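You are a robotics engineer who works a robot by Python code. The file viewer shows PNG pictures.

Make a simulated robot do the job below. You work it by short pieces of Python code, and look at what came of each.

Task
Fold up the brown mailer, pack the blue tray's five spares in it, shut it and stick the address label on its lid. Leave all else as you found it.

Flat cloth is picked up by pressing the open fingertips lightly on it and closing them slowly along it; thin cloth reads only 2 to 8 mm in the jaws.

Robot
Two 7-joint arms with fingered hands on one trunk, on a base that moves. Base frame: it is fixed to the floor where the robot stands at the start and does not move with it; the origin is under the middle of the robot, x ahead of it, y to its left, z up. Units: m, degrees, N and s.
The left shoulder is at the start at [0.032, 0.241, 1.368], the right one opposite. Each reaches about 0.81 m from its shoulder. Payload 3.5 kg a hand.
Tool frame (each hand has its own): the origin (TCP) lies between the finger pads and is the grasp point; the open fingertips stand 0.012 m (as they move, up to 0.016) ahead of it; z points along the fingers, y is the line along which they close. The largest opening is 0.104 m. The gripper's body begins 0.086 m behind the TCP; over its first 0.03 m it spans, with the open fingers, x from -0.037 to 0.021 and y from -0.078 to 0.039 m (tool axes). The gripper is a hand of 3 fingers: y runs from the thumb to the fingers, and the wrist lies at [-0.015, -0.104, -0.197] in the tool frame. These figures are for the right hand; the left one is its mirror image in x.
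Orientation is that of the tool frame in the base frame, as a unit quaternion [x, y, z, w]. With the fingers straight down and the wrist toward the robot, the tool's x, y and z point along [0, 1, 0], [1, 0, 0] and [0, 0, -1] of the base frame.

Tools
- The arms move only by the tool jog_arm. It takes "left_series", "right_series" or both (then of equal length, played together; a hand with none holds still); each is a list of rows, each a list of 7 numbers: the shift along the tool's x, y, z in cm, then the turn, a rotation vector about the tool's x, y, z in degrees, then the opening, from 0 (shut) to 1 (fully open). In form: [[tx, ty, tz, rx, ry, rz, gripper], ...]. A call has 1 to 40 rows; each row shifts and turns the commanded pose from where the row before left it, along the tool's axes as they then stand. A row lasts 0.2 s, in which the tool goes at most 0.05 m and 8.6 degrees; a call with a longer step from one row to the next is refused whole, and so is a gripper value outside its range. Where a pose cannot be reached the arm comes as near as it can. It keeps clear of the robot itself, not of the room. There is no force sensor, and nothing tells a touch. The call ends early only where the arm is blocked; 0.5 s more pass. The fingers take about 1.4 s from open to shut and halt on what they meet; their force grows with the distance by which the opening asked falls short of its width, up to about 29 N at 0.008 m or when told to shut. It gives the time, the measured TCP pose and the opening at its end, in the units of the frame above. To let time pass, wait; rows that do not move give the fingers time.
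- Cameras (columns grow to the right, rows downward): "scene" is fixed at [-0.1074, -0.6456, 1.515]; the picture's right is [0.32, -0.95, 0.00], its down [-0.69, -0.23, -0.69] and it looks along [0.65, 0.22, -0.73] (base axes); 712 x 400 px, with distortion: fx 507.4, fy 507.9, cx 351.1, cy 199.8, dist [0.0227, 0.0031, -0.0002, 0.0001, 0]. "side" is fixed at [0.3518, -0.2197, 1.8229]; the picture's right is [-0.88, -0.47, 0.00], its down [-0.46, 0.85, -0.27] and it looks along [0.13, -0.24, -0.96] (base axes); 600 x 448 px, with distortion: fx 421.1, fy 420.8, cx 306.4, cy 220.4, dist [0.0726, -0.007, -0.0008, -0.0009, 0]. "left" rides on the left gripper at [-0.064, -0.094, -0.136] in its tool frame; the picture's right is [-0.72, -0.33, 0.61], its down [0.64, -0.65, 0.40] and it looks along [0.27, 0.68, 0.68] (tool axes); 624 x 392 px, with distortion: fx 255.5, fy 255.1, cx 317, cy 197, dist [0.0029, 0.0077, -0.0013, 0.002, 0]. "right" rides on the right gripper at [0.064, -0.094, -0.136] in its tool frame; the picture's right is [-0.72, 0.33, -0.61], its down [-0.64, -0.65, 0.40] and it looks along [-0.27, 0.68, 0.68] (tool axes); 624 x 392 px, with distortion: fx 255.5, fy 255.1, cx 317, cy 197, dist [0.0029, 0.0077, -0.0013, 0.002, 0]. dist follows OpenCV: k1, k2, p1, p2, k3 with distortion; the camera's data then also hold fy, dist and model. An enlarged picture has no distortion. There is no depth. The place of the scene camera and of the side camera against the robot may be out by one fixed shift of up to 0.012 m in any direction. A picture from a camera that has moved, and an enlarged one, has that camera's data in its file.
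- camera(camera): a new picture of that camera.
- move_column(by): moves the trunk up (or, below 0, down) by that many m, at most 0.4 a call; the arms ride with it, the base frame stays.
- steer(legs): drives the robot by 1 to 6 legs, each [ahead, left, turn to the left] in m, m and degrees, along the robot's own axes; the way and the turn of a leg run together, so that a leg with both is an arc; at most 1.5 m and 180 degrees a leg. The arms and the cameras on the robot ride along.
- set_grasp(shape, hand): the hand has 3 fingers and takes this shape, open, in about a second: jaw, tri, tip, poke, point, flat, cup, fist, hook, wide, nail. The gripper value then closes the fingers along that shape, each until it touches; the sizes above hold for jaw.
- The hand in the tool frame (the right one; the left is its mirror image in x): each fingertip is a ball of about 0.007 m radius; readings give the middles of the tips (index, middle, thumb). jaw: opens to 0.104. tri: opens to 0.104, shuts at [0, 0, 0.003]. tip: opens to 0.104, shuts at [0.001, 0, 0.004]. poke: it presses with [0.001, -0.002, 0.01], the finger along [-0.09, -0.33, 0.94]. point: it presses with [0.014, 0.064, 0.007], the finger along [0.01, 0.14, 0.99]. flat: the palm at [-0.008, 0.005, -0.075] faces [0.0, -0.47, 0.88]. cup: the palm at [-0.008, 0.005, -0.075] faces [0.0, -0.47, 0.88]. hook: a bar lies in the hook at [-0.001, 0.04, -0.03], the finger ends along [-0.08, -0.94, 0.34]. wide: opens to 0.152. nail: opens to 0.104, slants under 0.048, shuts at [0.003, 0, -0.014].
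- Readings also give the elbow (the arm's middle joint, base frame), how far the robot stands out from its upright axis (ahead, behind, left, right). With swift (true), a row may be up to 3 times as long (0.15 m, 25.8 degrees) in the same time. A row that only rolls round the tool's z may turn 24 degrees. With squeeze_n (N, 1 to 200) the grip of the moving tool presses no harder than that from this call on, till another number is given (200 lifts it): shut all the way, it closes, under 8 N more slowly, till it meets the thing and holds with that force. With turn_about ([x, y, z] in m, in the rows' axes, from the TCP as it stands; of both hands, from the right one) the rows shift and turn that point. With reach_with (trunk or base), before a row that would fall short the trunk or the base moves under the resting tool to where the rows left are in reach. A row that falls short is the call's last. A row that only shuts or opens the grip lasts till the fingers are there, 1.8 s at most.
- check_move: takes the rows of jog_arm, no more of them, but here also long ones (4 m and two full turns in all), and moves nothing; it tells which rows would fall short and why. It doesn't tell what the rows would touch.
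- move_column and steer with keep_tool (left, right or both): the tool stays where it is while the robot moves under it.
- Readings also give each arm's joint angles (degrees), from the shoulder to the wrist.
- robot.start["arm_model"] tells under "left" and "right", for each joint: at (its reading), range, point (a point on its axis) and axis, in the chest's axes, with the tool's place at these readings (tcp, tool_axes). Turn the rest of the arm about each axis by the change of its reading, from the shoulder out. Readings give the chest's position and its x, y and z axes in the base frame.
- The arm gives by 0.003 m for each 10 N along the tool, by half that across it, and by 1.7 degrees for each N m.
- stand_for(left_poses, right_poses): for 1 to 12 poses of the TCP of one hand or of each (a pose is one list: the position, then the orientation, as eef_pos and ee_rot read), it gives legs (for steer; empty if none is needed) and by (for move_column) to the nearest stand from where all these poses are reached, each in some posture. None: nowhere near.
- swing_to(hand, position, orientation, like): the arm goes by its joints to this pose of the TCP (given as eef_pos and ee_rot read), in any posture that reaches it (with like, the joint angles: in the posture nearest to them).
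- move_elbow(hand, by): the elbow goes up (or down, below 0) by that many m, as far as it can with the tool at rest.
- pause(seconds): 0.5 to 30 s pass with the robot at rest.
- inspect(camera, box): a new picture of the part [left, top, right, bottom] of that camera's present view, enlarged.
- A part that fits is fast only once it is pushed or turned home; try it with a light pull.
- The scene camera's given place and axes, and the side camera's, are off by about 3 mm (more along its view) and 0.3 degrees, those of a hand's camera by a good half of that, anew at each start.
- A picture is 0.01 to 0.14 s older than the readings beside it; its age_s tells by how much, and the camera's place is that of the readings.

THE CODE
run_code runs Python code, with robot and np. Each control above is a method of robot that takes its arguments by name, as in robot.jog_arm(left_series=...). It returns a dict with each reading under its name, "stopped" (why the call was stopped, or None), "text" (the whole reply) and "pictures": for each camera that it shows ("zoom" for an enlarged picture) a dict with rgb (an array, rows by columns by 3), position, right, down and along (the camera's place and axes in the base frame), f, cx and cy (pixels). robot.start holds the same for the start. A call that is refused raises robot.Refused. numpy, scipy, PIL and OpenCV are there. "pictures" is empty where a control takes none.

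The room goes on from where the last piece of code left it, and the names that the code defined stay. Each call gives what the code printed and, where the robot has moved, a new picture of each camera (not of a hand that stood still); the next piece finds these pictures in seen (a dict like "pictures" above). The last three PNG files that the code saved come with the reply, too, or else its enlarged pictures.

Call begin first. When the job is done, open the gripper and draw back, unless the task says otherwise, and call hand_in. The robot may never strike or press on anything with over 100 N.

Request:
begin()

```text
The code runs in /workdir/runs/start0.
time: 0.0
left_eef_pos: [0.3455, -0.0382, 1.0127]
left_ee_rot: [0.707, 0.707, 0.0, -0.001]
left_width: 0.1037
left_shape: jaw
left_fingertips: [[-0.0065, 0.0582, 0.0024], [0.0116, 0.0595, 0.004], [0.0002, -0.0591, 0.0025]]
left_joint angles: [15.2, -4.7, -56.0, 112.4, -22.6, -101.3, 48.3]
left_elbow: [0.1168, 0.1924, 1.0811]
right_eef_pos: [0.1446, -0.5776, 0.9798]
right_ee_rot: [0.706, 0.708, 0.0, 0.0]
right_width: 0.1035
right_shape: jaw
right_fingertips: [[0.0059, 0.0581, 0.0035], [-0.0108, 0.0585, 0.0043], [-0.0001, -0.0596, 0.0021]]
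right_joint angles: [-33.0, 19.1, 67.8, 104.7, 69.1, -79.4, -50.9]
right_elbow: [-0.1175, -0.3664, 1.1334]
trunk travel left (down, up): [-0.463, 0.291]
robot x, y, heading: [0.0006, 0.0024, -0.3]
stands out: [0.421, 0.24, 0.3, 0.642]
chest position: [0.0117, -0.0001, 1.3693]
chest axes: [[0.9994, 0.0, -0.0342], [0.0, 1.0, 0.0], [0.0342, 0.0, 0.9994]]
at 0 s; pictures: scene, right, left, side
```

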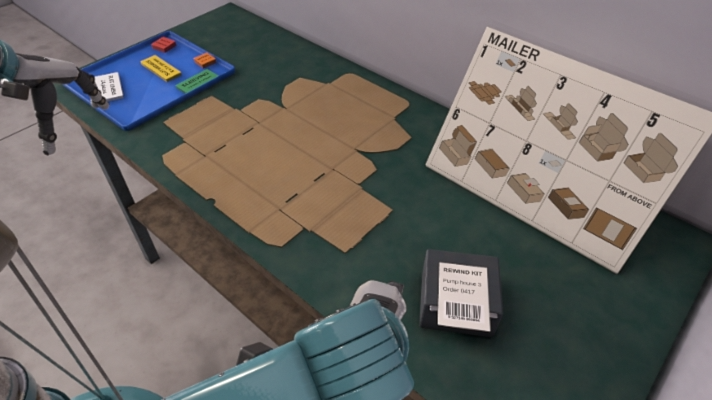

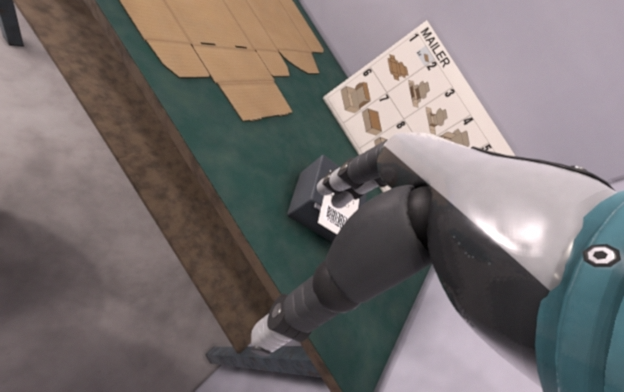

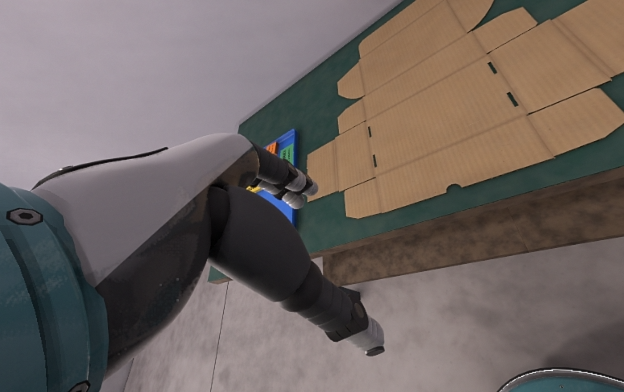

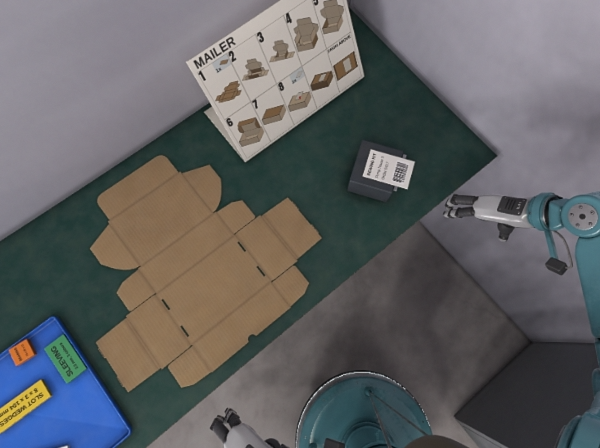

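```python
import time
print(robot.start.keys())
print(robot.start['arm_model'])
from PIL import Image
def zoom(cam, box, name):
    r = robot.inspect(camera=cam, box=box)
    p = r['pictures']['zoom']
    Image.fromarray(p['rgb']).save(name)
    return p
z1=zoom('scene',[440,20,590,170],'a.png')
z2=zoom('scene',[540,60,712,220],'b.png')
z3=zoom('scene',[420,110,660,280],'c.png')
print(z1['rgb'].shape, {k:v for k,v in z1.items() if k!='rgb'})
```

```text
dict_keys(['stopped', 'text', 'time', 'left_eef_pos', 'left_ee_rot', 'left_width', 'left_shape', 'left_fingertips', 'left_joint angles', 'left_elbow', 'right_eef_pos', 'right_ee_rot', 'right_width', 'right_shape', 'right_fingertips', 'right_joint angles', 'right_elbow', 'trunk travel left (down, up)', 'robot x, y, heading', 'stands out', 'chest position', 'chest axes', 'pictures', 'arm_model'])
{'left': {'at': [15.19, -4.7, -55.97, 112.4, -22.56, -101.34, 48.32], 'range': [[-66.0, 170.0], [-23.0, 147.0], [-147.0, 147.0], [2.0, 144.0], [-164.0, 164.0], [-115.0, 115.0], [-172.0, 172.0]], 'point': [[0.02, 0.1735, 0.0], [0.02, 0.2405, 0.0], [0.0436, 0.2331, -0.087], [0.1138, 0.192, -0.284], [0.1606, 0.1156, -0.2571], [0.2331, -0.0231, -0.1506], [0.2677, -0.0231, -0.1933]], 'axis': [[0.0, -1.0, 0.0], [0.9651, 0.0, 0.262], [-0.2611, 0.082, 0.9618], [-0.8118, -0.5577, -0.1728], [-0.3834, 0.7324, -0.5627], [-0.5807, -0.6649, -0.4698], [-0.6288, -0.0002, 0.7776]], 'slides': [False, False, False, False, False, False, False], 'tcp': [0.3443, -0.0381, -0.3441], 'tool_axes': [[-0.0001, 1.0, 0.0003], [0.9994, 0.0, 0.0342], [0.0342, 0.0003, -0.9994]]}, 'right': {'at': [-33.03, 19.07, 67.75, 104.69, 69.13, -79.41, -50.94], 'range': [[-66.0, 170.0], [-23.0, 147.0], [-147.0, 147.0], [2.0, 144.0], [-164.0, 164.0], [-115.0, 115.0], [-172.0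, 172.0]], 'point': [[0.02, -0.1735, 0.0], [0.02, -0.2405, 0.0], [-0.0266, -0.2701, -0.0717], [-0.1215, -0.3642, -0.2376], [-0.0791, -0.4476, -0.2373], [0.0339, -0.5921, -0.1907], [0.0685, -0.5921, -0.2334]], 'axis': [[0.0, -1.0, 0.0], [-0.8383, 0.0, 0.5451], [-0.5152, -0.3267, -0.7924], [-0.7085, -0.3579, 0.6082], [0.5972, -0.7633, 0.2465], [-0.6038, -0.6301, -0.4883], [0.6288, 0.0, -0.7776]], 'slides': [False, False, False, False, False, False, False], 'tcp': [0.145, -0.577, -0.3842], 'tool_axes': [[0.0001, 1.0, 0.0], [0.9994, -0.0001, 0.0342], [0.0342, 0.0, -0.9994]]}}
(398, 712, 3) {'position': array([-0.1074, -0.6456,  1.515 ]), 'right': array([ 0.3189, -0.9478,  0.    ]), 'down': array([-0.6883, -0.2316, -0.6875]), 'along': array([ 0.6516,  0.2192, -0.7262]), 'f': 1351.5, 'cx': -78.5, 'cy': 476.4, 'age_s': 0.076}
at 0 s; pictures: a.png, b.png, c.png
```

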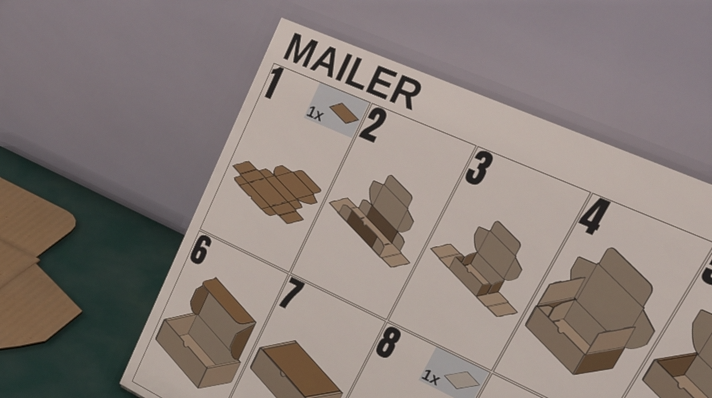

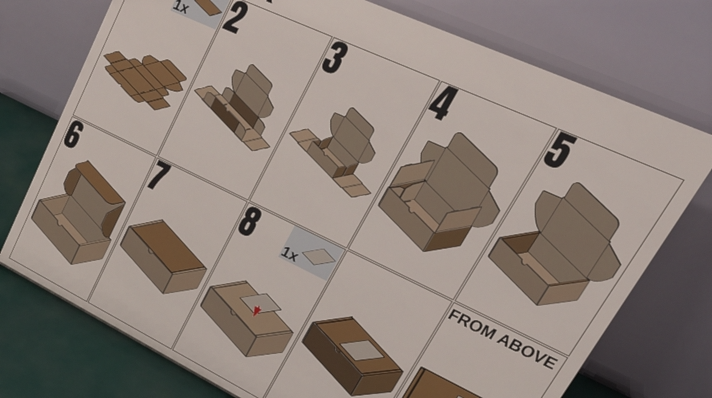

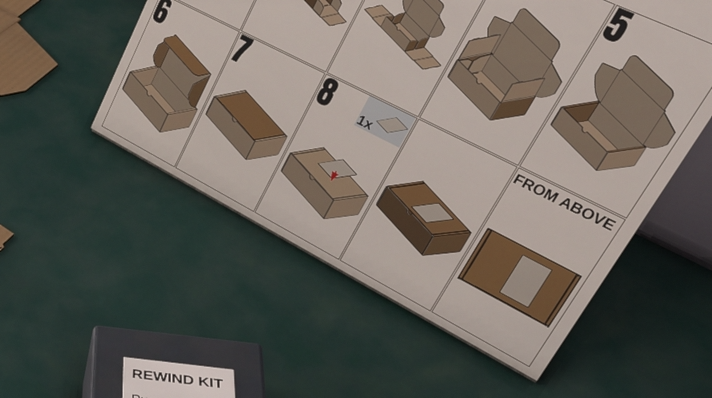

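```python
z1=zoom('scene',[480,70,598,136],'a.png')
z2=zoom('scene',[560,105,690,190],'b.png')
z3=zoom('scene',[430,118,548,190],'c.png')
```

```text
at 0 s; pictures: a.png, b.png, c.png
```

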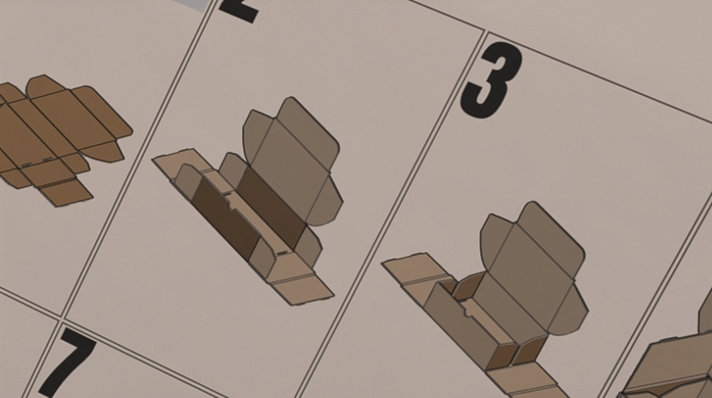

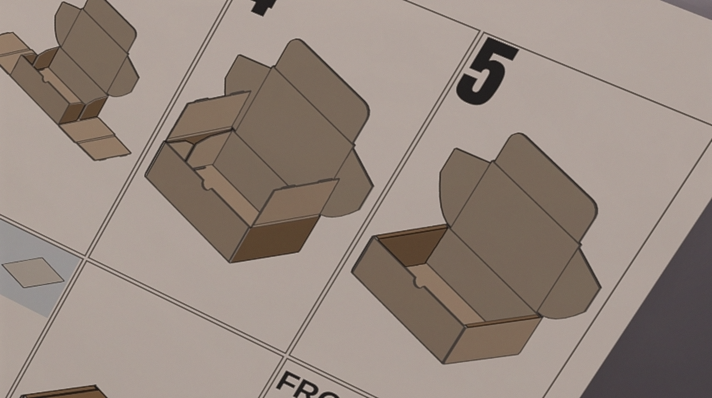

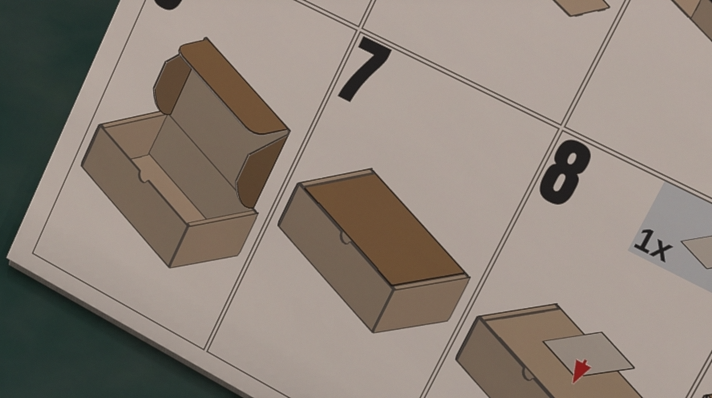

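```python
z1=zoom('side',[70,140,340,400],'a.png')
z2=zoom('scene',[60,25,245,135],'b.png')
z3=zoom('scene',[400,240,530,345],'c.png')
```

```text
at 0 s; pictures: a.png, b.png, c.png
```

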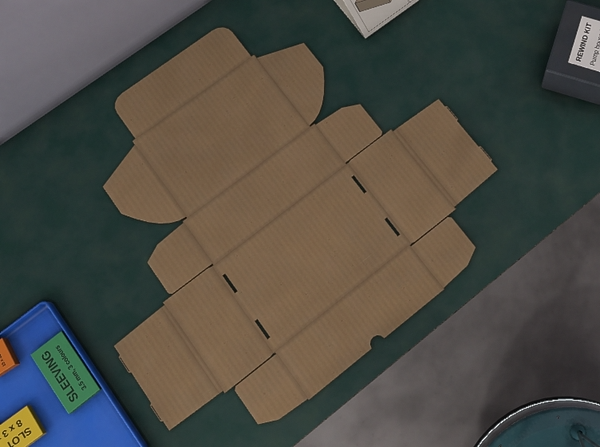

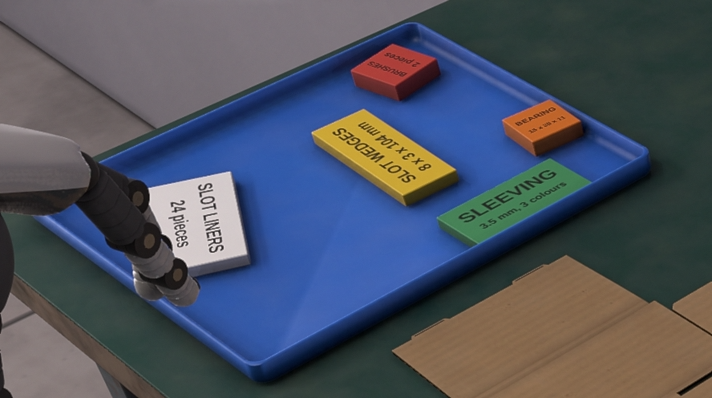

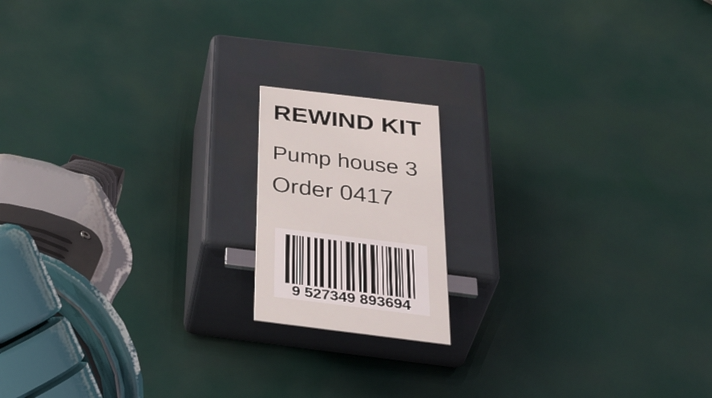

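```python
import cv2, json, pickle
from scipy.spatial.transform import Rotation as Rot
np.set_printoptions(precision=4, suppress=True, linewidth=150)
for k,p in robot.start['pictures'].items(): print(k,{a:b for a,b in p.items() if a!='rgb'})
def ray(p,u,v):
    fx=p['f']; fy=p.get('fy',fx)
    if 'dist' in p and p['dist'] is not None:
        K=np.array([[fx,0,p['cx']],[0,fy,p['cy']],[0,0,1]])
        x,y=cv2.undistortPoints(np.array([[[u,v]]],float),K,np.array(p['dist'],float))[0,0]
    else:
        x=(u-p['cx'])/fx; y=(v-p['cy'])/fy
    d=np.array(p['along'])+x*np.array(p['right'])+y*np.array(p['down'])
    return np.array(p['position'],float), d/np.linalg.norm(d)
def onz(p,u,v,z):
    o,d=ray(p,u,v); return o+d*(z-o[2])/d[2]
def proj(p,X):
    X=np.atleast_2d(X)-np.array(p['position'])
    c=np.stack([X@np.array(p['right']),X@np.array(p['down']),X@np.array(p['along'])],1)
    fx=p['f']; fy=p.get('fy',fx)
    K=np.array([[fx,0,p['cx']],[0,fy,p['cy']],[0,0,1]])
    dist=np.array(p.get('dist',[0,0,0,0,0]) ,float)
    return cv2.projectPoints(c,np.zeros(3),np.zeros(3),K,dist)[0][:,0]
def tri(*obs):
    A=np.zeros((3,3));b=np.zeros(3);rs=[]
    for p,u,v in obs:
        o,d=ray(p,u,v);M=np.eye(3)-np.outer(d,d);A+=M;b+=M@o;rs.append((o,M))
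    X=np.linalg.solve(A,b)
    return X,[float(np.linalg.norm(M@(X-o))) for o,M in rs]
zA=zoom('side',[80,260,230,400],'a.png')
zB=zoom('side',[190,185,330,345],'b.png')
zC=zoom('side',[80,145,260,290],'c.png')
```

```text
scene {'position': array([-0.1074, -0.6456,  1.515 ]), 'right': array([ 0.3189, -0.9478,  0.    ]), 'down': array([-0.6883, -0.2316, -0.6875]), 'along': array([ 0.6516,  0.2192, -0.7262]), 'f': 507.4, 'cx': 351.1, 'cy': 199.8, 'fy': 507.9, 'dist': array([ 0.0227,  0.0031, -0.0002,  0.0001,  0.    ]), 'model': 'radial', 'age_s': 0.076}
right {'position': array([ 0.0495, -0.513 ,  1.1158]), 'right': array([ 0.3256, -0.719 ,  0.614 ]), 'down': array([-0.6516, -0.6413, -0.4053]), 'along': array([ 0.6851, -0.2681, -0.6773]), 'f': 255.5, 'cx': 317.0, 'cy': 197.0, 'fy': 255.1, 'dist': array([ 0.0029,  0.0077, -0.0013,  0.002 ,  0.    ]), 'model': 'radial', 'age_s': 0.044}
left {'position': array([ 0.2485, -0.1013,  1.1473]), 'right': array([-0.3257, -0.7188, -0.6141]), 'down': array([-0.6524,  0.641 , -0.4043]), 'along': array([ 0.6843,  0.269 , -0.6778]), 'f': 255.5, 'cx': 317.0, 'cy': 197.0, 'fy': 255.1, 'dist': array([ 0.0029,  0.0077, -0.0013,  0.002 ,  0.    ]), 'model': 'radial', 'age_s': 0.049}
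side {'position': array([ 0.3518, -0.2197,  1.8229]), 'right': array([-0.881 , -0.4731,  0.    ]), 'down': array([-0.4552,  0.8477, -0.2726]), 'along': array([ 0.1289, -0.2402, -0.9621]), 'f': 421.1, 'cx': 306.4, 'cy': 220.4, 'fy': 420.8, 'dist': array([ 0.0726, -0.007 , -0.0008, -0.0009,  0.    ]), 'model': 'radial', 'age_s': 0.094}
at 0 s; pictures: a.png, b.png, c.png
```

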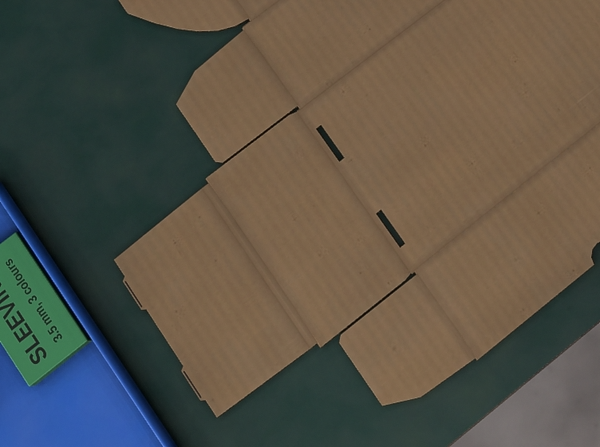

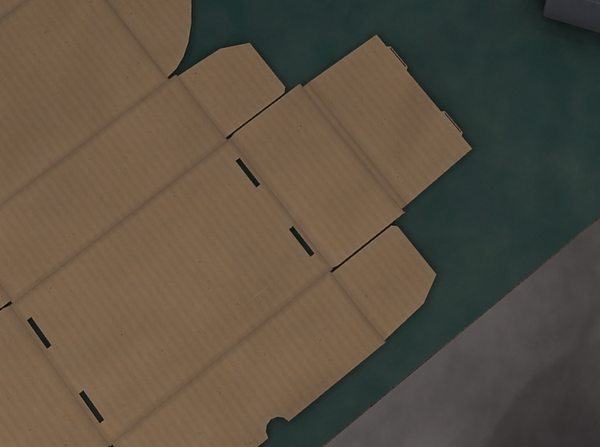

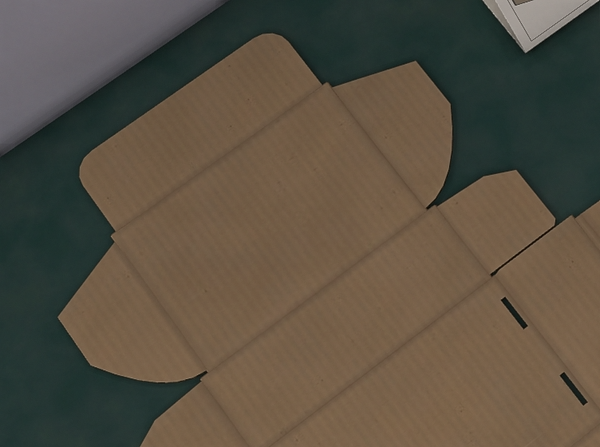

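```python
sA=zoom('scene',[155,65,305,190],'a.png')
sB=zoom('scene',[230,150,400,260],'b.png')
sC=zoom('scene',[255,65,420,190],'c.png')
```

```text
at 0 s; pictures: a.png, b.png, c.png
```

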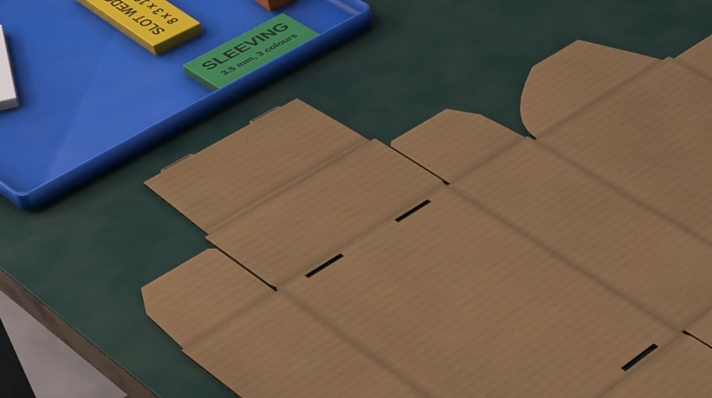

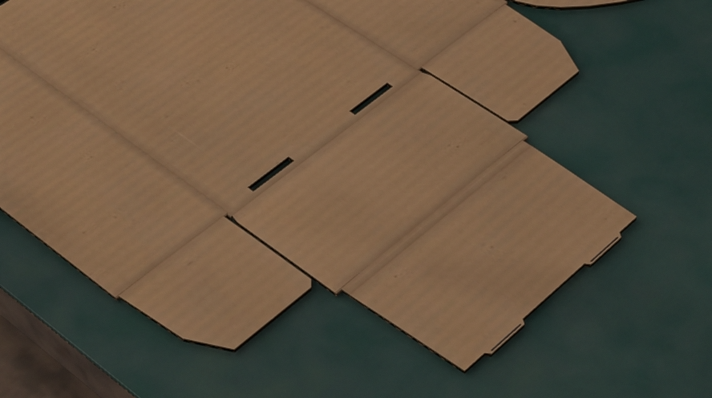

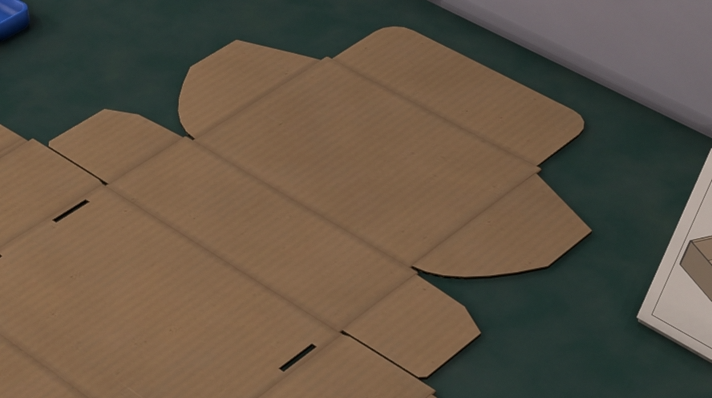

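```python
pts={
'L inner far corner':((zA,114.5,260),(sA,296,99)),
'L inner near corner':((zA,217.5,417),(sA,145,183)),
'floor LB':((zA,298,108),(sA,448,184)),
'floor LF':((zA,415,274),(sA,277,290)),
'R inner far':((zB,377,35),(sB,636,216)),
'R inner near':((zB,472,148),(sB,465,371)),
'floor RB':((zB,227,138),(sB,421,69)),
'floor RF':((zB,331,271),(sB,227,216)),
'lid L tip':((zC,58,317),(sC,237,40)),
'lid R tip':((zC,416,61),(sC,591,231)),
}
for k,o in pts.items():
    X,e=tri(*o);print(k,X,np.round(e,4))
```

```text
L inner far corner [0.7827 0.0161 0.7762] [0.0036 0.0036]
L inner near corner [0.654  0.0696 0.7755] [0.003 0.003]
floor LB [ 0.726  -0.1412  0.7743] [0.0035 0.0035]
floor LF [ 0.5822 -0.0808  0.7741] [0.0031 0.0031]
R inner far [ 0.5628 -0.5105  0.7722] [0.0041 0.0041]
R inner near [ 0.4335 -0.4565  0.771 ] [0.0043 0.0043]
floor RB [ 0.6358 -0.3587  0.772 ] [0.0039 0.0039]
floor RF [ 0.4918 -0.2981  0.7714] [0.0039 0.0039]
lid L tip [ 0.9306 -0.1598  0.775 ] [0.0031 0.0031]
lid R tip [ 0.7922 -0.492   0.7715] [0.0044 0.0044]
at 0 s; pictures: none, as the robot has not moved
```

```python
def topview(p, z, O, ang, ur, vr, s=1000, grid=0.05, name=None):
    # u to the right (box right = -y), v away
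    ev=np.array([np.cos(ang),np.sin(ang),0]); eu=np.array([np.sin(ang),-np.cos(ang),0])
    W=int((ur[1]-ur[0])*s);H=int((vr[1]-vr[0])*s)
    uu,vv=np.meshgrid(ur[0]+np.arange(W)/s, vr[1]-np.arange(H)/s)
    X=np.array([O[0],O[1],z])+uu[...,None]*eu+vv[...,None]*ev
    px=proj(p,X.reshape(-1,3)).reshape(H,W,2).astype(np.float32)
    im=cv2.remap(p['rgb'],px[...,0],px[...,1],cv2.INTER_CUBIC)
    im=np.ascontiguousarray(im)
    if grid:
        for g in np.arange(np.ceil(ur[0]/grid)*grid,ur[1],grid):
            x=int((g-ur[0])*s); cv2.line(im,(x,0),(x,8),(255,255,0),1); cv2.putText(im,'%d'%round(g*1000),(x-12,20),0,0.35,(255,255,0),1)
        for g in np.arange(np.ceil(vr[0]/grid)*grid,vr[1],grid):
            y=int((vr[1]-g)*s); cv2.line(im,(0,y),(8,y),(255,255,0),1); cv2.putText(im,'%d'%round(g*1000),(10,y+4),0,0.35,(255,255,0),1)
    if name: Image.fromarray(im).save(name)
    return im
O0=np.array([0.609,-0.2197]); A0=np.radians(-22.7)
topview(robot.start['pictures']['side'],0.773,O0,A0,(-0.75,0.8),(-0.7,0.55),s=700,grid=0.1,name='a.png')
zz=zoom('side',[70,140,340,400],'x.png')
topview(zz,0.773,O0,A0,(-0.3,0.3),(-0.2,0.4),s=1700,grid=0.02,name='b.png');
```

```text
at 0 s; pictures: a.png, x.png, b.png
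```

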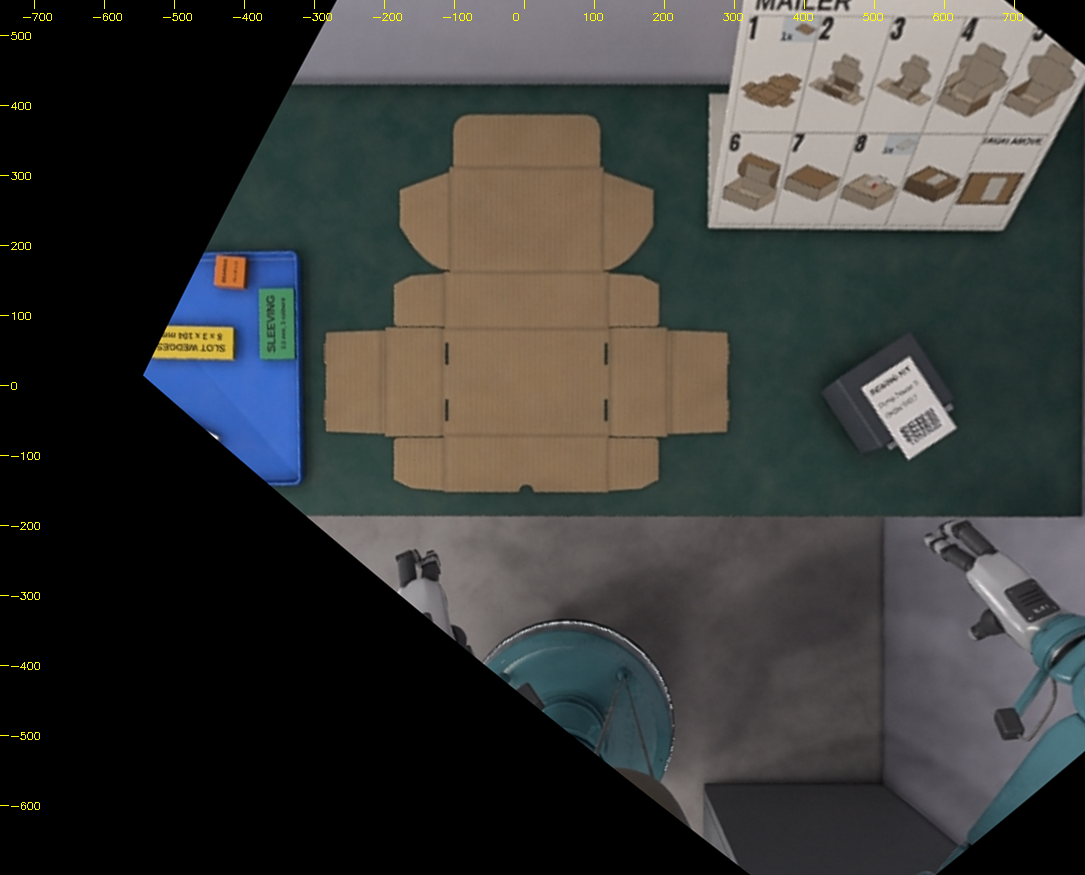

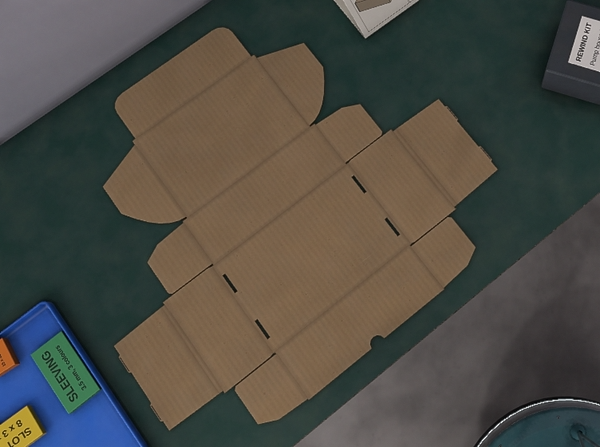

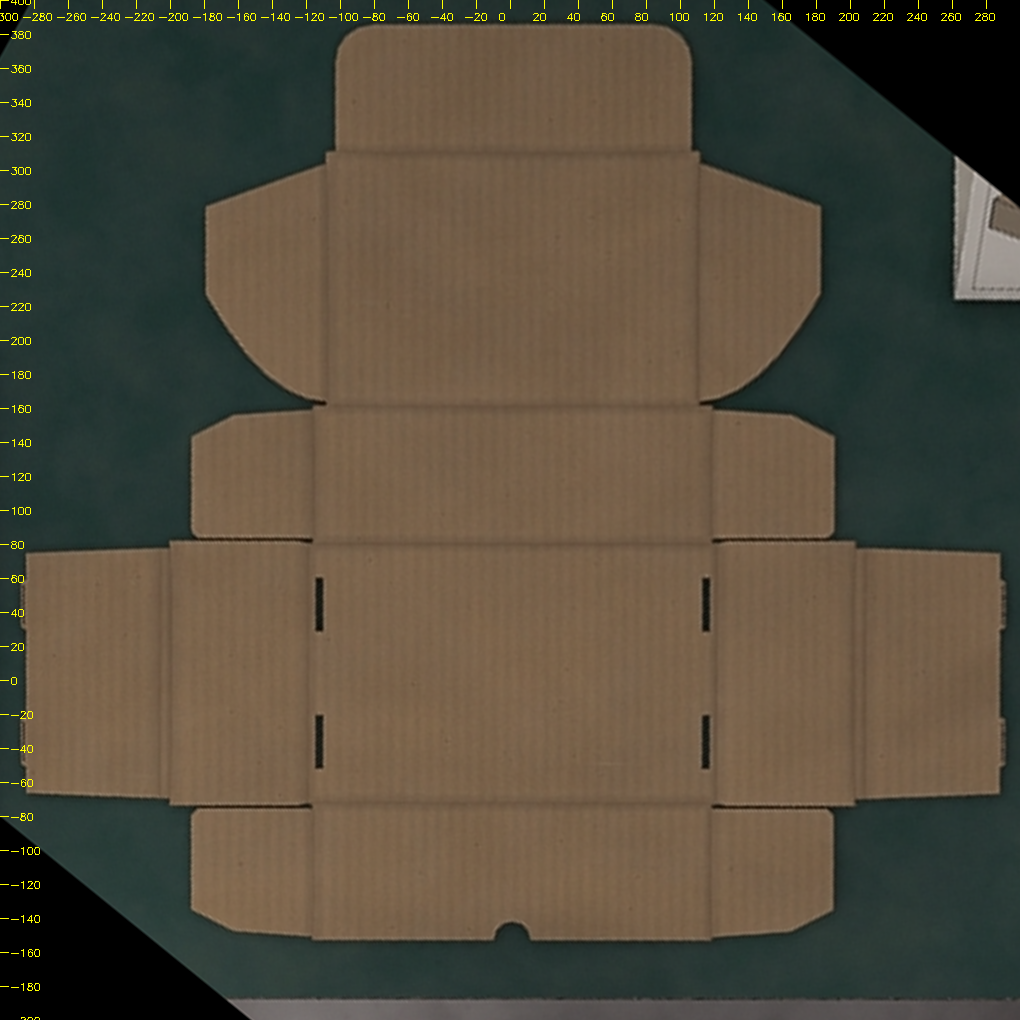

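```python
ev=np.array([np.cos(A0),np.sin(A0),0]); eu=np.array([np.sin(A0),-np.cos(A0),0]); ez=np.array([0,0,1.])
O=np.array([O0[0],O0[1],0.77])+0.0015*eu+0.004*ev
tgt=O-0.49*ev
print(O,tgt)
r=robot.steer(legs=[[tgt[0]-0.0006,tgt[1]-0.0024,0],[0,0,-22.4]])
print(r['text'])
S=r
```

```text
[ 0.6121 -0.2226  0.77  ] [ 0.1601 -0.0335  0.77  ]
time: 2.7
left_eef_pos: [0.4595, -0.2071, 1.0125]
left_ee_rot: [0.834, 0.552, 0.0, 0.0]
left_width: 0.1037
left_shape: jaw
left_fingertips: [[-0.0065, 0.0582, 0.0024], [0.0116, 0.0595, 0.004], [0.0002, -0.0591, 0.0025]]
left_joint angles: [15.2, -4.7, -56.0, 112.4, -22.6, -101.4, 48.3]
left_elbow: [0.338, 0.0973, 1.079]
right_eef_pos: [0.0644, -0.6245, 0.9797]
right_ee_rot: [0.834, 0.552, -0.001, 0.0]
right_width: 0.1035
right_shape: jaw
right_fingertips: [[0.0059, 0.0581, 0.0035], [-0.0108, 0.0585, 0.0043], [-0.0001, -0.0596, 0.0021]]
right_joint angles: [-33.0, 19.0, 67.8, 104.7, 69.1, -79.4, -51.0]
right_elbow: [-0.0939, -0.3262, 1.1325]
trunk travel left (down, up): [-0.463, 0.291]
robot x, y, heading: [0.1589, -0.0346, -23.1]
stands out: [0.421, 0.24, 0.3, 0.642]
chest position: [0.1684, -0.0422, 1.3694]
chest axes: [[0.9202, -0.3899, -0.0344], [0.3901, 0.9208, -0.0001], [0.0317, -0.0133, 0.9994]]
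at 3 s; pictures: scene, right, left, side
```

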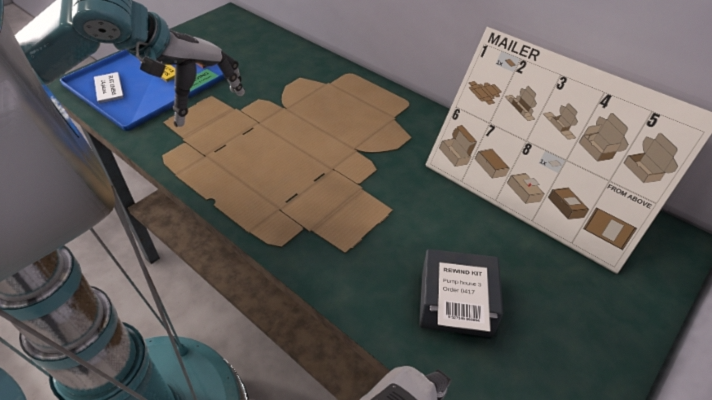

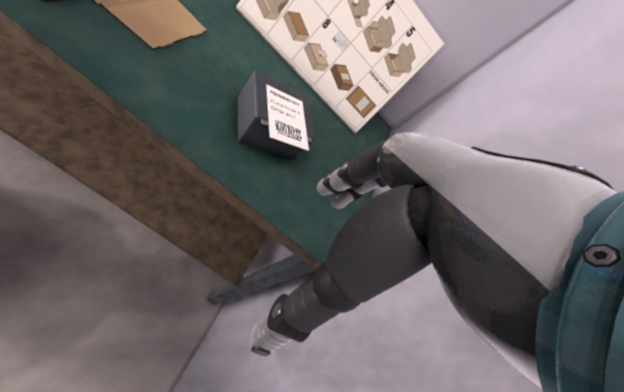

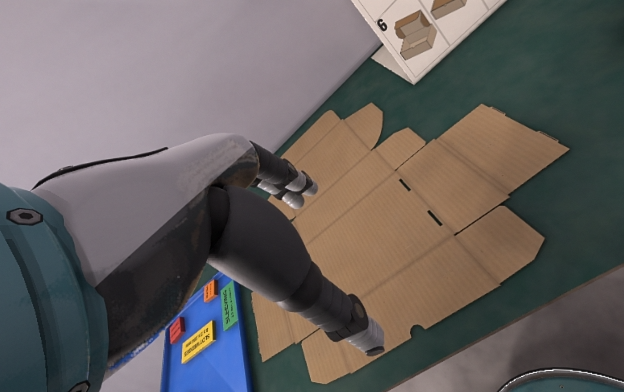

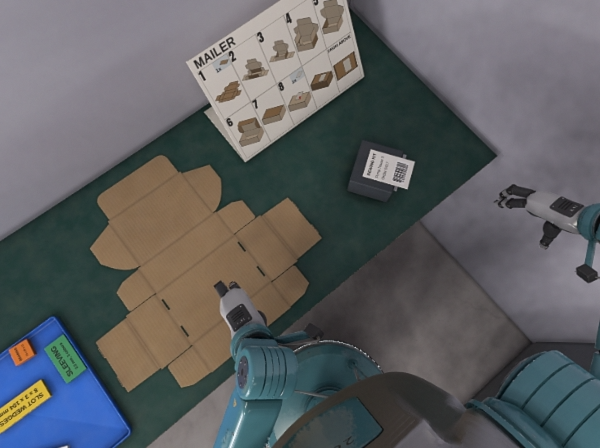

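```python
lib = r'''
from scipy.spatial.transform import Slerp
RW=np.stack([eu,ev,ez],1)   # work -> base
def W2B(p): return O+np.asarray(p,float)@RW.T
def B2W(p): return (np.asarray(p,float)-O)@RW
def Rx(a): return Rot.from_euler('x',a,degrees=True).as_matrix()
def Ry(a): return Rot.from_euler('y',a,degrees=True).as_matrix()
def Rz(a): return Rot.from_euler('z',a,degrees=True).as_matrix()
RD=np.array([[-1,0,0],[0,1,0],[0,0,-1.]]).T
def ori(yaw=0,pitch=0,roll=0):
    # yaw: tool y turned ccw from +v ; pitch: fingers swing toward tool y ; roll: fingers swing toward the right of tool y
    return Rz(yaw)@Ry(-roll)@Rx(pitch)@RD
def zy(z,y):
    z=np.array(z,float);z/=np.linalg.norm(z);y=np.array(y,float);y-=z*(y@z);y/=np.linalg.norm(y)
    return np.stack([np.cross(y,z),y,z],1)
def meas(h,s=None):
    s=s or S
    return B2W(s[h+'_eef_pos']), RW.T@Rot.from_quat(s[h+'_ee_rot']).as_matrix()
def tips(h):
    p,R=meas(h); return p+np.array(S[h+'_fingertips'])@R.T
def ang(Ra,Rb): return np.degrees(Rot.from_matrix(Ra.T@Rb).magnitude())
def sync(h=None):
    for k in ([h] if h else ['left','right']):
        CMD[k]=meas(k)
def upd(r):
    global S
    S=r
    if r.get('stopped'): print('STOPPED:',r['stopped'])
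    for k,p in r.get('pictures',{}).items(): PIC[k]=p
    return r
def st(hs=('left','right')):
    for h in hs:
        p,R=meas(h)
        print(h,'p',np.round(p*1000,1),'err',np.round((p-CMD[h][0])*1000,1),'rot',np.round(np.degrees(Rot.from_matrix(R@CMD[h][1].T).as_rotvec()),1),'w %.1f'%(S[h+'_width']*1000),S[h+'_shape'],'q',np.round(S[h+'_joint angles']).astype(int),'elb',np.round(B2W(S[h+'_elbow'])*1000).astype(int))
def interp(p0,R0,g0,p1,R1,g1,n):
    rv=Rot.from_matrix(R0.T@R1).as_rotvec()
    return [(p0+(p1-p0)*t,R0@Rot.from_rotvec(rv*t).as_matrix(),g1) for t in np.arange(1,n+1)/n]
def expand(h,wps,step,astep):
    p,R=CMD[h];g=GR[h];out=[]
    for w in wps:
        p1=p if w[0] is None else np.array(w[0],float)
        R1=R if (len(w)<2 or w[1] is None) else w[1]
        g1=g if (len(w)<3 or w[2] is None) else w[2]
        n=max(1,int(np.ceil(np.linalg.norm(p1-p)/step-1e-6)),int(np.ceil(ang(R,R1)/astep-1e-6)))
        if len(w)>3: n=w[3]
        out+=interp(p,R,g,p1,R1,g1,n);p,R,g=p1,R1,g1
    return out
def torows(p,R,seq):
    rows=[]
    for p1,R1,g in seq:
        rows.append([float(x) for x in list(R.T@(p1-p)*100)+list(np.degrees(Rot.from_matrix(R.T@R1).as_rotvec()))+[g]]);p,R=p1,R1
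    return rows
def go(left=None,right=None,step=0.025,astep=7,check=False,**kw):
    seqs={h:expand(h,w,step,astep) for h,w in (('left',left),('right',right)) if w}
    n=max(len(s) for s in seqs.values())
    for h in seqs: seqs[h]+= [seqs[h][-1]]*(n-len(seqs[h]))
    if check:
        r=robot.check_move(**{h+'_series':torows(*CMD[h],s)[:40] for h,s in seqs.items()});print(r['text']);return r
    for i in range(0,n,40):
        r=upd(robot.jog_arm(**{h+'_series':torows(*CMD[h],s[i:i+40]) for h,s in seqs.items()},**kw))
        for h,s in seqs.items():
            e=s[i:i+40][-1];CMD[h]=(e[0],e[1]);GR[h]=e[2]
        if r.get('stopped'):
            print(r['text'][:600]); 
            for h in seqs: sync(h)
            return False
    return True
def swing(h,p,R,like=None):
    kw={} if like is None else {'like':[float(x) for x in like]}
    r=upd(robot.swing_to(hand=h,position=[float(x) for x in W2B(p)],orientation=[float(x) for x in Rot.from_matrix(RW@R).as_quat()],**kw))
    if r.get('stopped'): sync(h)
    else: CMD[h]=(np.array(p,float),R)
    return r
def shape(h,s):
    upd(robot.set_grasp(shape=s,hand=h));GR[h]=1.0
AM=robot.start['arm_model']
def fk(h,q,s=None):
    s=s or S
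    m=AM[h];R=np.eye(3);t=np.zeros(3);P=[];A=[]
    for i in range(7):
        a=np.array(m['axis'][i]);a=a/np.linalg.norm(a);c=np.array(m['point'][i])
        P.append(R@c+t);A.append(R@a)
        Ri=Rot.from_rotvec(a*np.radians(q[i]-m['at'][i])).as_matrix()
        t=t+R@(c-Ri@c);R=R@Ri
    p=R@np.array(m['tcp'])+t;Rt=R@np.array(m['tool_axes']).T
    C=np.array(s['chest axes']).T;c=np.array(s['chest position'])
    return B2W(c+C@p),RW.T@C@Rt,B2W(c+np.array(P)@C.T),np.array(A)@C.T@RW
def ik(h,p,R,q0,it=60,s=None):
    q=np.array(q0,float);rg=np.array(AM[h]['range'])
    for k in range(it):
        pp,RR,P,A=fk(h,q,s)
        U,_,Vt=np.linalg.svd(R@RR.T)
        e=np.r_[p-pp,0.3*Rot.from_matrix(U@Vt).as_rotvec()]
        if np.linalg.norm(e)<1e-4:break
        J=np.r_[np.cross(A,pp-P).T,0.3*A.T]
        free=np.ones(7,bool)
        for _ in range(3):
            Jf=J*free
            dq=np.degrees(Jf.T@np.linalg.solve(Jf@Jf.T+1e-4*np.eye(6),e))
            bad=((q<=rg[:,0]+2.01)&(dq<0))|((q>=rg[:,1]-2.01)&(dq>0))
            if not bad.any():break
            free&=~bad
        dq*=min(1,20/ max(1e-9,np.abs(dq).max()))
        q=np.clip(q+dq,rg[:,0]+2,rg[:,1]-2)
    return q,np.linalg.norm(e)
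def iks(h,p,R,n=30,s=None,show=True):
    rg=np.array(AM[h]['range']);rs=np.random.RandomState(0);out=[]
    for i in range(n):
        q,e=ik(h,np.array(p,float),R,rg[:,0]+(rg[:,1]-rg[:,0])*(0.15+0.7*rs.rand(7)),s=s)
        if e<1e-3: out.append((np.minimum(q-rg[:,0],rg[:,1]-q).min(),q,fk(h,q,s)[2][3]))
    out.sort(key=lambda x:-x[0])
    if show:
        for m,q,el in out[:5]: print('  margin %.0f'%m,np.round(q).astype(int),'elbow',np.round(el*1000).astype(int))
        if not out: print('  none')
    return out
def pj(p,Xw): return proj(p,W2B(Xw))
def zoomat(cam,Xw,half,name=None):
    p=PIC[cam] if cam in('scene','side') else robot.camera(camera=cam)['pictures'][cam]
    c=pj(p,Xw)[0];H,Wd=p['rgb'].shape[:2]
    hw=half;hh=half*H/Wd
    l=min(max(0,c[0]-hw),Wd-2*hw);t=min(max(0,c[1]-hh),H-2*hh)
    z=robot.inspect(camera=cam,box=[int(l),int(t),int(l+2*hw),int(t+2*hh)])['pictures']['zoom']
    if name: Image.fromarray(z['rgb']).save(name)
    return z
def onzW(p,u,v,z): return B2W(onz(p,u,v,z+O[2]))
def triW(*o):
    X,e=tri(*o);return B2W(X),e
'''
exec(lib)
CMD={};GR={'left':1.0,'right':1.0};PIC=dict(S['pictures'])
sync();st()
print(fk('left',S['left_joint angles'])[0],fk('right',S['right_joint angles'])[0])
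go(left=[([-0.12,-0.1,0.33],ori(0))],right=[([0.45,-0.25,0.33],ori(10)),([0.2,-0.1,0.33],ori(0))],step=0.04)
st()
upd(robot.move_column(by=-0.15));sync();st();print(S['text'])
```

```text
left p [  44.6 -146.8  242.5] err [0. 0. 0.] rot [0. 0. 0.] w 103.7 jaw q [  15   -5  -56  112  -23 -101   48] elb [-189 -376  309]
right p [ 582.1 -350.2  209.7] err [0. 0. 0.] rot [0. 0. 0.] w 103.5 jaw q [-33  19  68 105  69 -79 -51] elb [ 368 -611  363]
[ 0.0443 -0.147   0.2437] [ 0.5825 -0.3501  0.2104]
left p [-119.4 -101.7  328.6] err [ 0.6 -1.7 -1.4] rot [ 0.   0.  -0.3] w 103.5 jaw q [  24   16  -34  134    4 -113   39] elb [-300 -321  334]
right p [ 382.5 -208.8  329.5] err [ 182.5 -108.8   -0.5] rot [-0.1  0.2  7.3] w 103.5 jaw q [-20  31  40 144  53 -94   0] elb [ 414 -535  357]
left p [-120.7 -102.9  181.8] err [0. 0. 0.] rot [0. 0. 0.] w 103.5 jaw q [  18    1  -26  140  -12 -115   19] elb [-229 -348  157]
right p [ 383.8 -201.1  160.8] err [0. 0. 0.] rot [0. 0. 0.] w 103.5 jaw q [-26  37  40 144  56 -86   5] elb [ 444 -537  245]
time: 7.5
left_eef_pos: [0.5638, -0.0716, 0.9518]
left_ee_rot: [0.831, 0.556, -0.001, 0.0]
left_width: 0.1035
left_shape: jaw
left_fingertips: [[-0.0065, 0.0582, 0.0024], [0.0116, 0.0595, 0.004], [0.0002, -0.0591, 0.0025]]
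left_joint angles: [17.5, 0.9, -26.0, 139.6, -11.7, -115.1, 19.3]
left_elbow: [0.3794, 0.1234, 0.9274]
right_eef_pos: [0.2785, -0.4991, 0.9308]
right_ee_rot: [0.795, 0.606, -0.017, -0.035]
right_width: 0.1035
right_shape: jaw
right_fingertips: [[0.0059, 0.0581, 0.0035], [-0.0108, 0.0585, 0.0043], [-0.0001, -0.0596, 0.0021]]
right_joint angles: [-26.1, 37.3, 39.8, 143.8, 55.8, -86.5, 4.8]
right_elbow: [-0.0544, -0.4246, 1.0148]
trunk travel left (down, up): [-0.313, 0.441]
robot x, y, heading: [0.1588, -0.0345, -23.1]
stands out: [0.467, 0.24, 0.301, 0.511]
chest position: [0.1953, -0.0534, 1.2206]
chest axes: [[0.9144, -0.3879, -0.1161], [0.3905, 0.9206, -0.0001], [0.1069, -0.0452, 0.9932]]
at 7 s; pictures: scene, right, left, side
```

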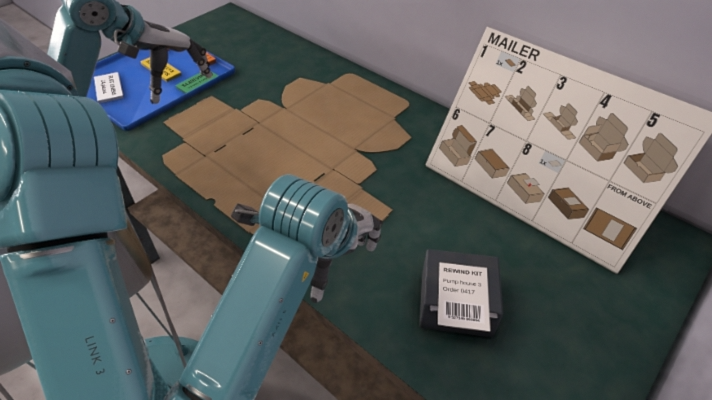

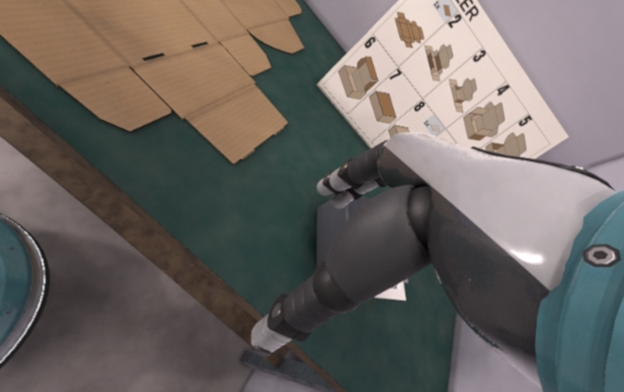

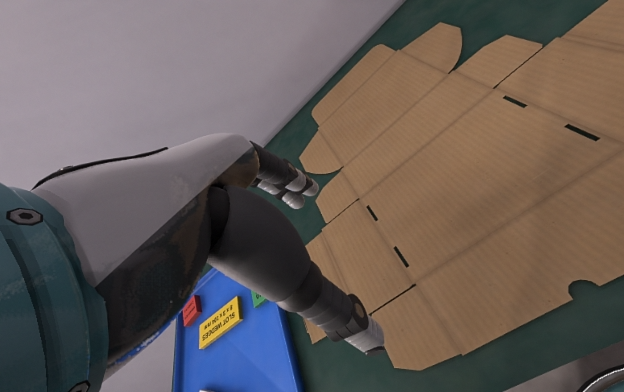

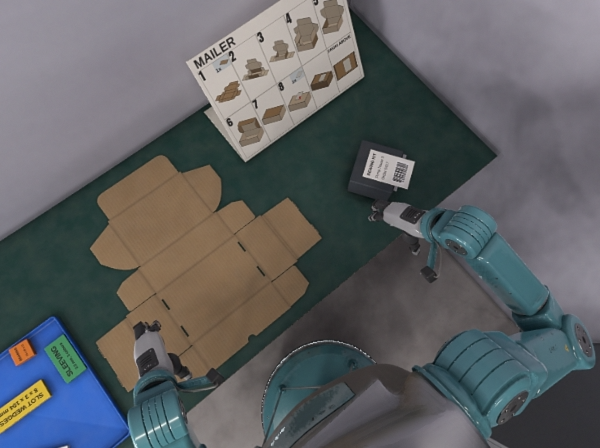

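```python
lib2=r'''
def go(left=None,right=None,step=0.025,astep=7,check=False,tol=0.012,**kw):
    seqs={h:expand(h,w,step,astep) for h,w in (('left',left),('right',right)) if w}
    n=max(len(s) for s in seqs.values())
    for h in seqs: seqs[h]+= [seqs[h][-1]]*(n-len(seqs[h]))
    if check:
        r=robot.check_move(**{h+'_series':torows(*CMD[h],s)[:40] for h,s in seqs.items()});print(r['text']);return r
    for i in range(0,n,40):
        r=upd(robot.jog_arm(**{h+'_series':torows(*CMD[h],s[i:i+40]) for h,s in seqs.items()},**kw))
        bad=bool(r.get('stopped'))
        for h,s in seqs.items():
            e=s[i:i+40][-1];CMD[h]=(e[0],e[1]);GR[h]=e[2]
            p,R=meas(h)
            if np.linalg.norm(p-e[0])>tol or ang(R,e[1])>6: bad=True
        extra=[l for l in r['text'].split('\n') if not l.startswith(('time','left_','right_','trunk travel','robot x','stands out','chest','at '))]
        if extra: print('TEXT:',extra)
        if bad:
            print('SHORT');st(list(seqs))
            for h in seqs: sync(h)
            raise RuntimeError('move fell short')
    return True
'''
exec(lib2)
go(left=[([-0.13,-0.02,0.16],ori(0))],right=[([0.3,-0.1,0.16],ori(10)),([0.15,-0.02,0.16],ori(0))],step=0.04)
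st()
shape('right','nail');print(S['right_fingertips'],S['right_width'])
go(right=[(None,None,0.3)]);print(S['right_fingertips'],S['right_width'])
z=zoomat('right',meas('right')[0],90,'a.png')
z=zoomat('left',meas('right')[0],70,'b.png')
z=zoomat('scene',meas('right')[0],60,'c.png')
```

```text
TEXT: ["left joints allow a turn about the tool's z of: [230.0, -40.0]", "right joints allow a turn about the tool's z of: [40.0, -230.0]"]
left p [-128.4  -15.9  157.3] err [ 1.6  4.1 -2.7] rot [-0.1 -0.1 -0.3] w 103.5 jaw q [  29   12  -27  122    4 -103   30] elb [-282 -293  182]
right p [149.1 -16.6 159.5] err [-0.9  3.4 -0.5] rot [0.1 0.1 0.3] w 103.5 jaw q [  32   18  -30  122    9 -102   36] elb [ 322 -287  193]
[[0.0009, 0.0584, 0.0028], [-0.0085, -0.0046, -0.045], [-0.0001, -0.0596, 0.0021]] 0.1028
TEXT: ["right joints allow a turn about the tool's z of: [40.0, -230.0]"]
[[0.0021, 0.0233, -0.0142], [-0.0084, -0.004, -0.047], [0.0024, -0.0245, -0.0152]] 0.0322
Traceback (most recent call last):
  File "code10", line 31, in <module>
    z=zoomat('scene',meas('right')[0],60,'c.png')
KeyError: 'scene'
at 13 s; pictures: scene, right, left, side, a.png, b.png
```

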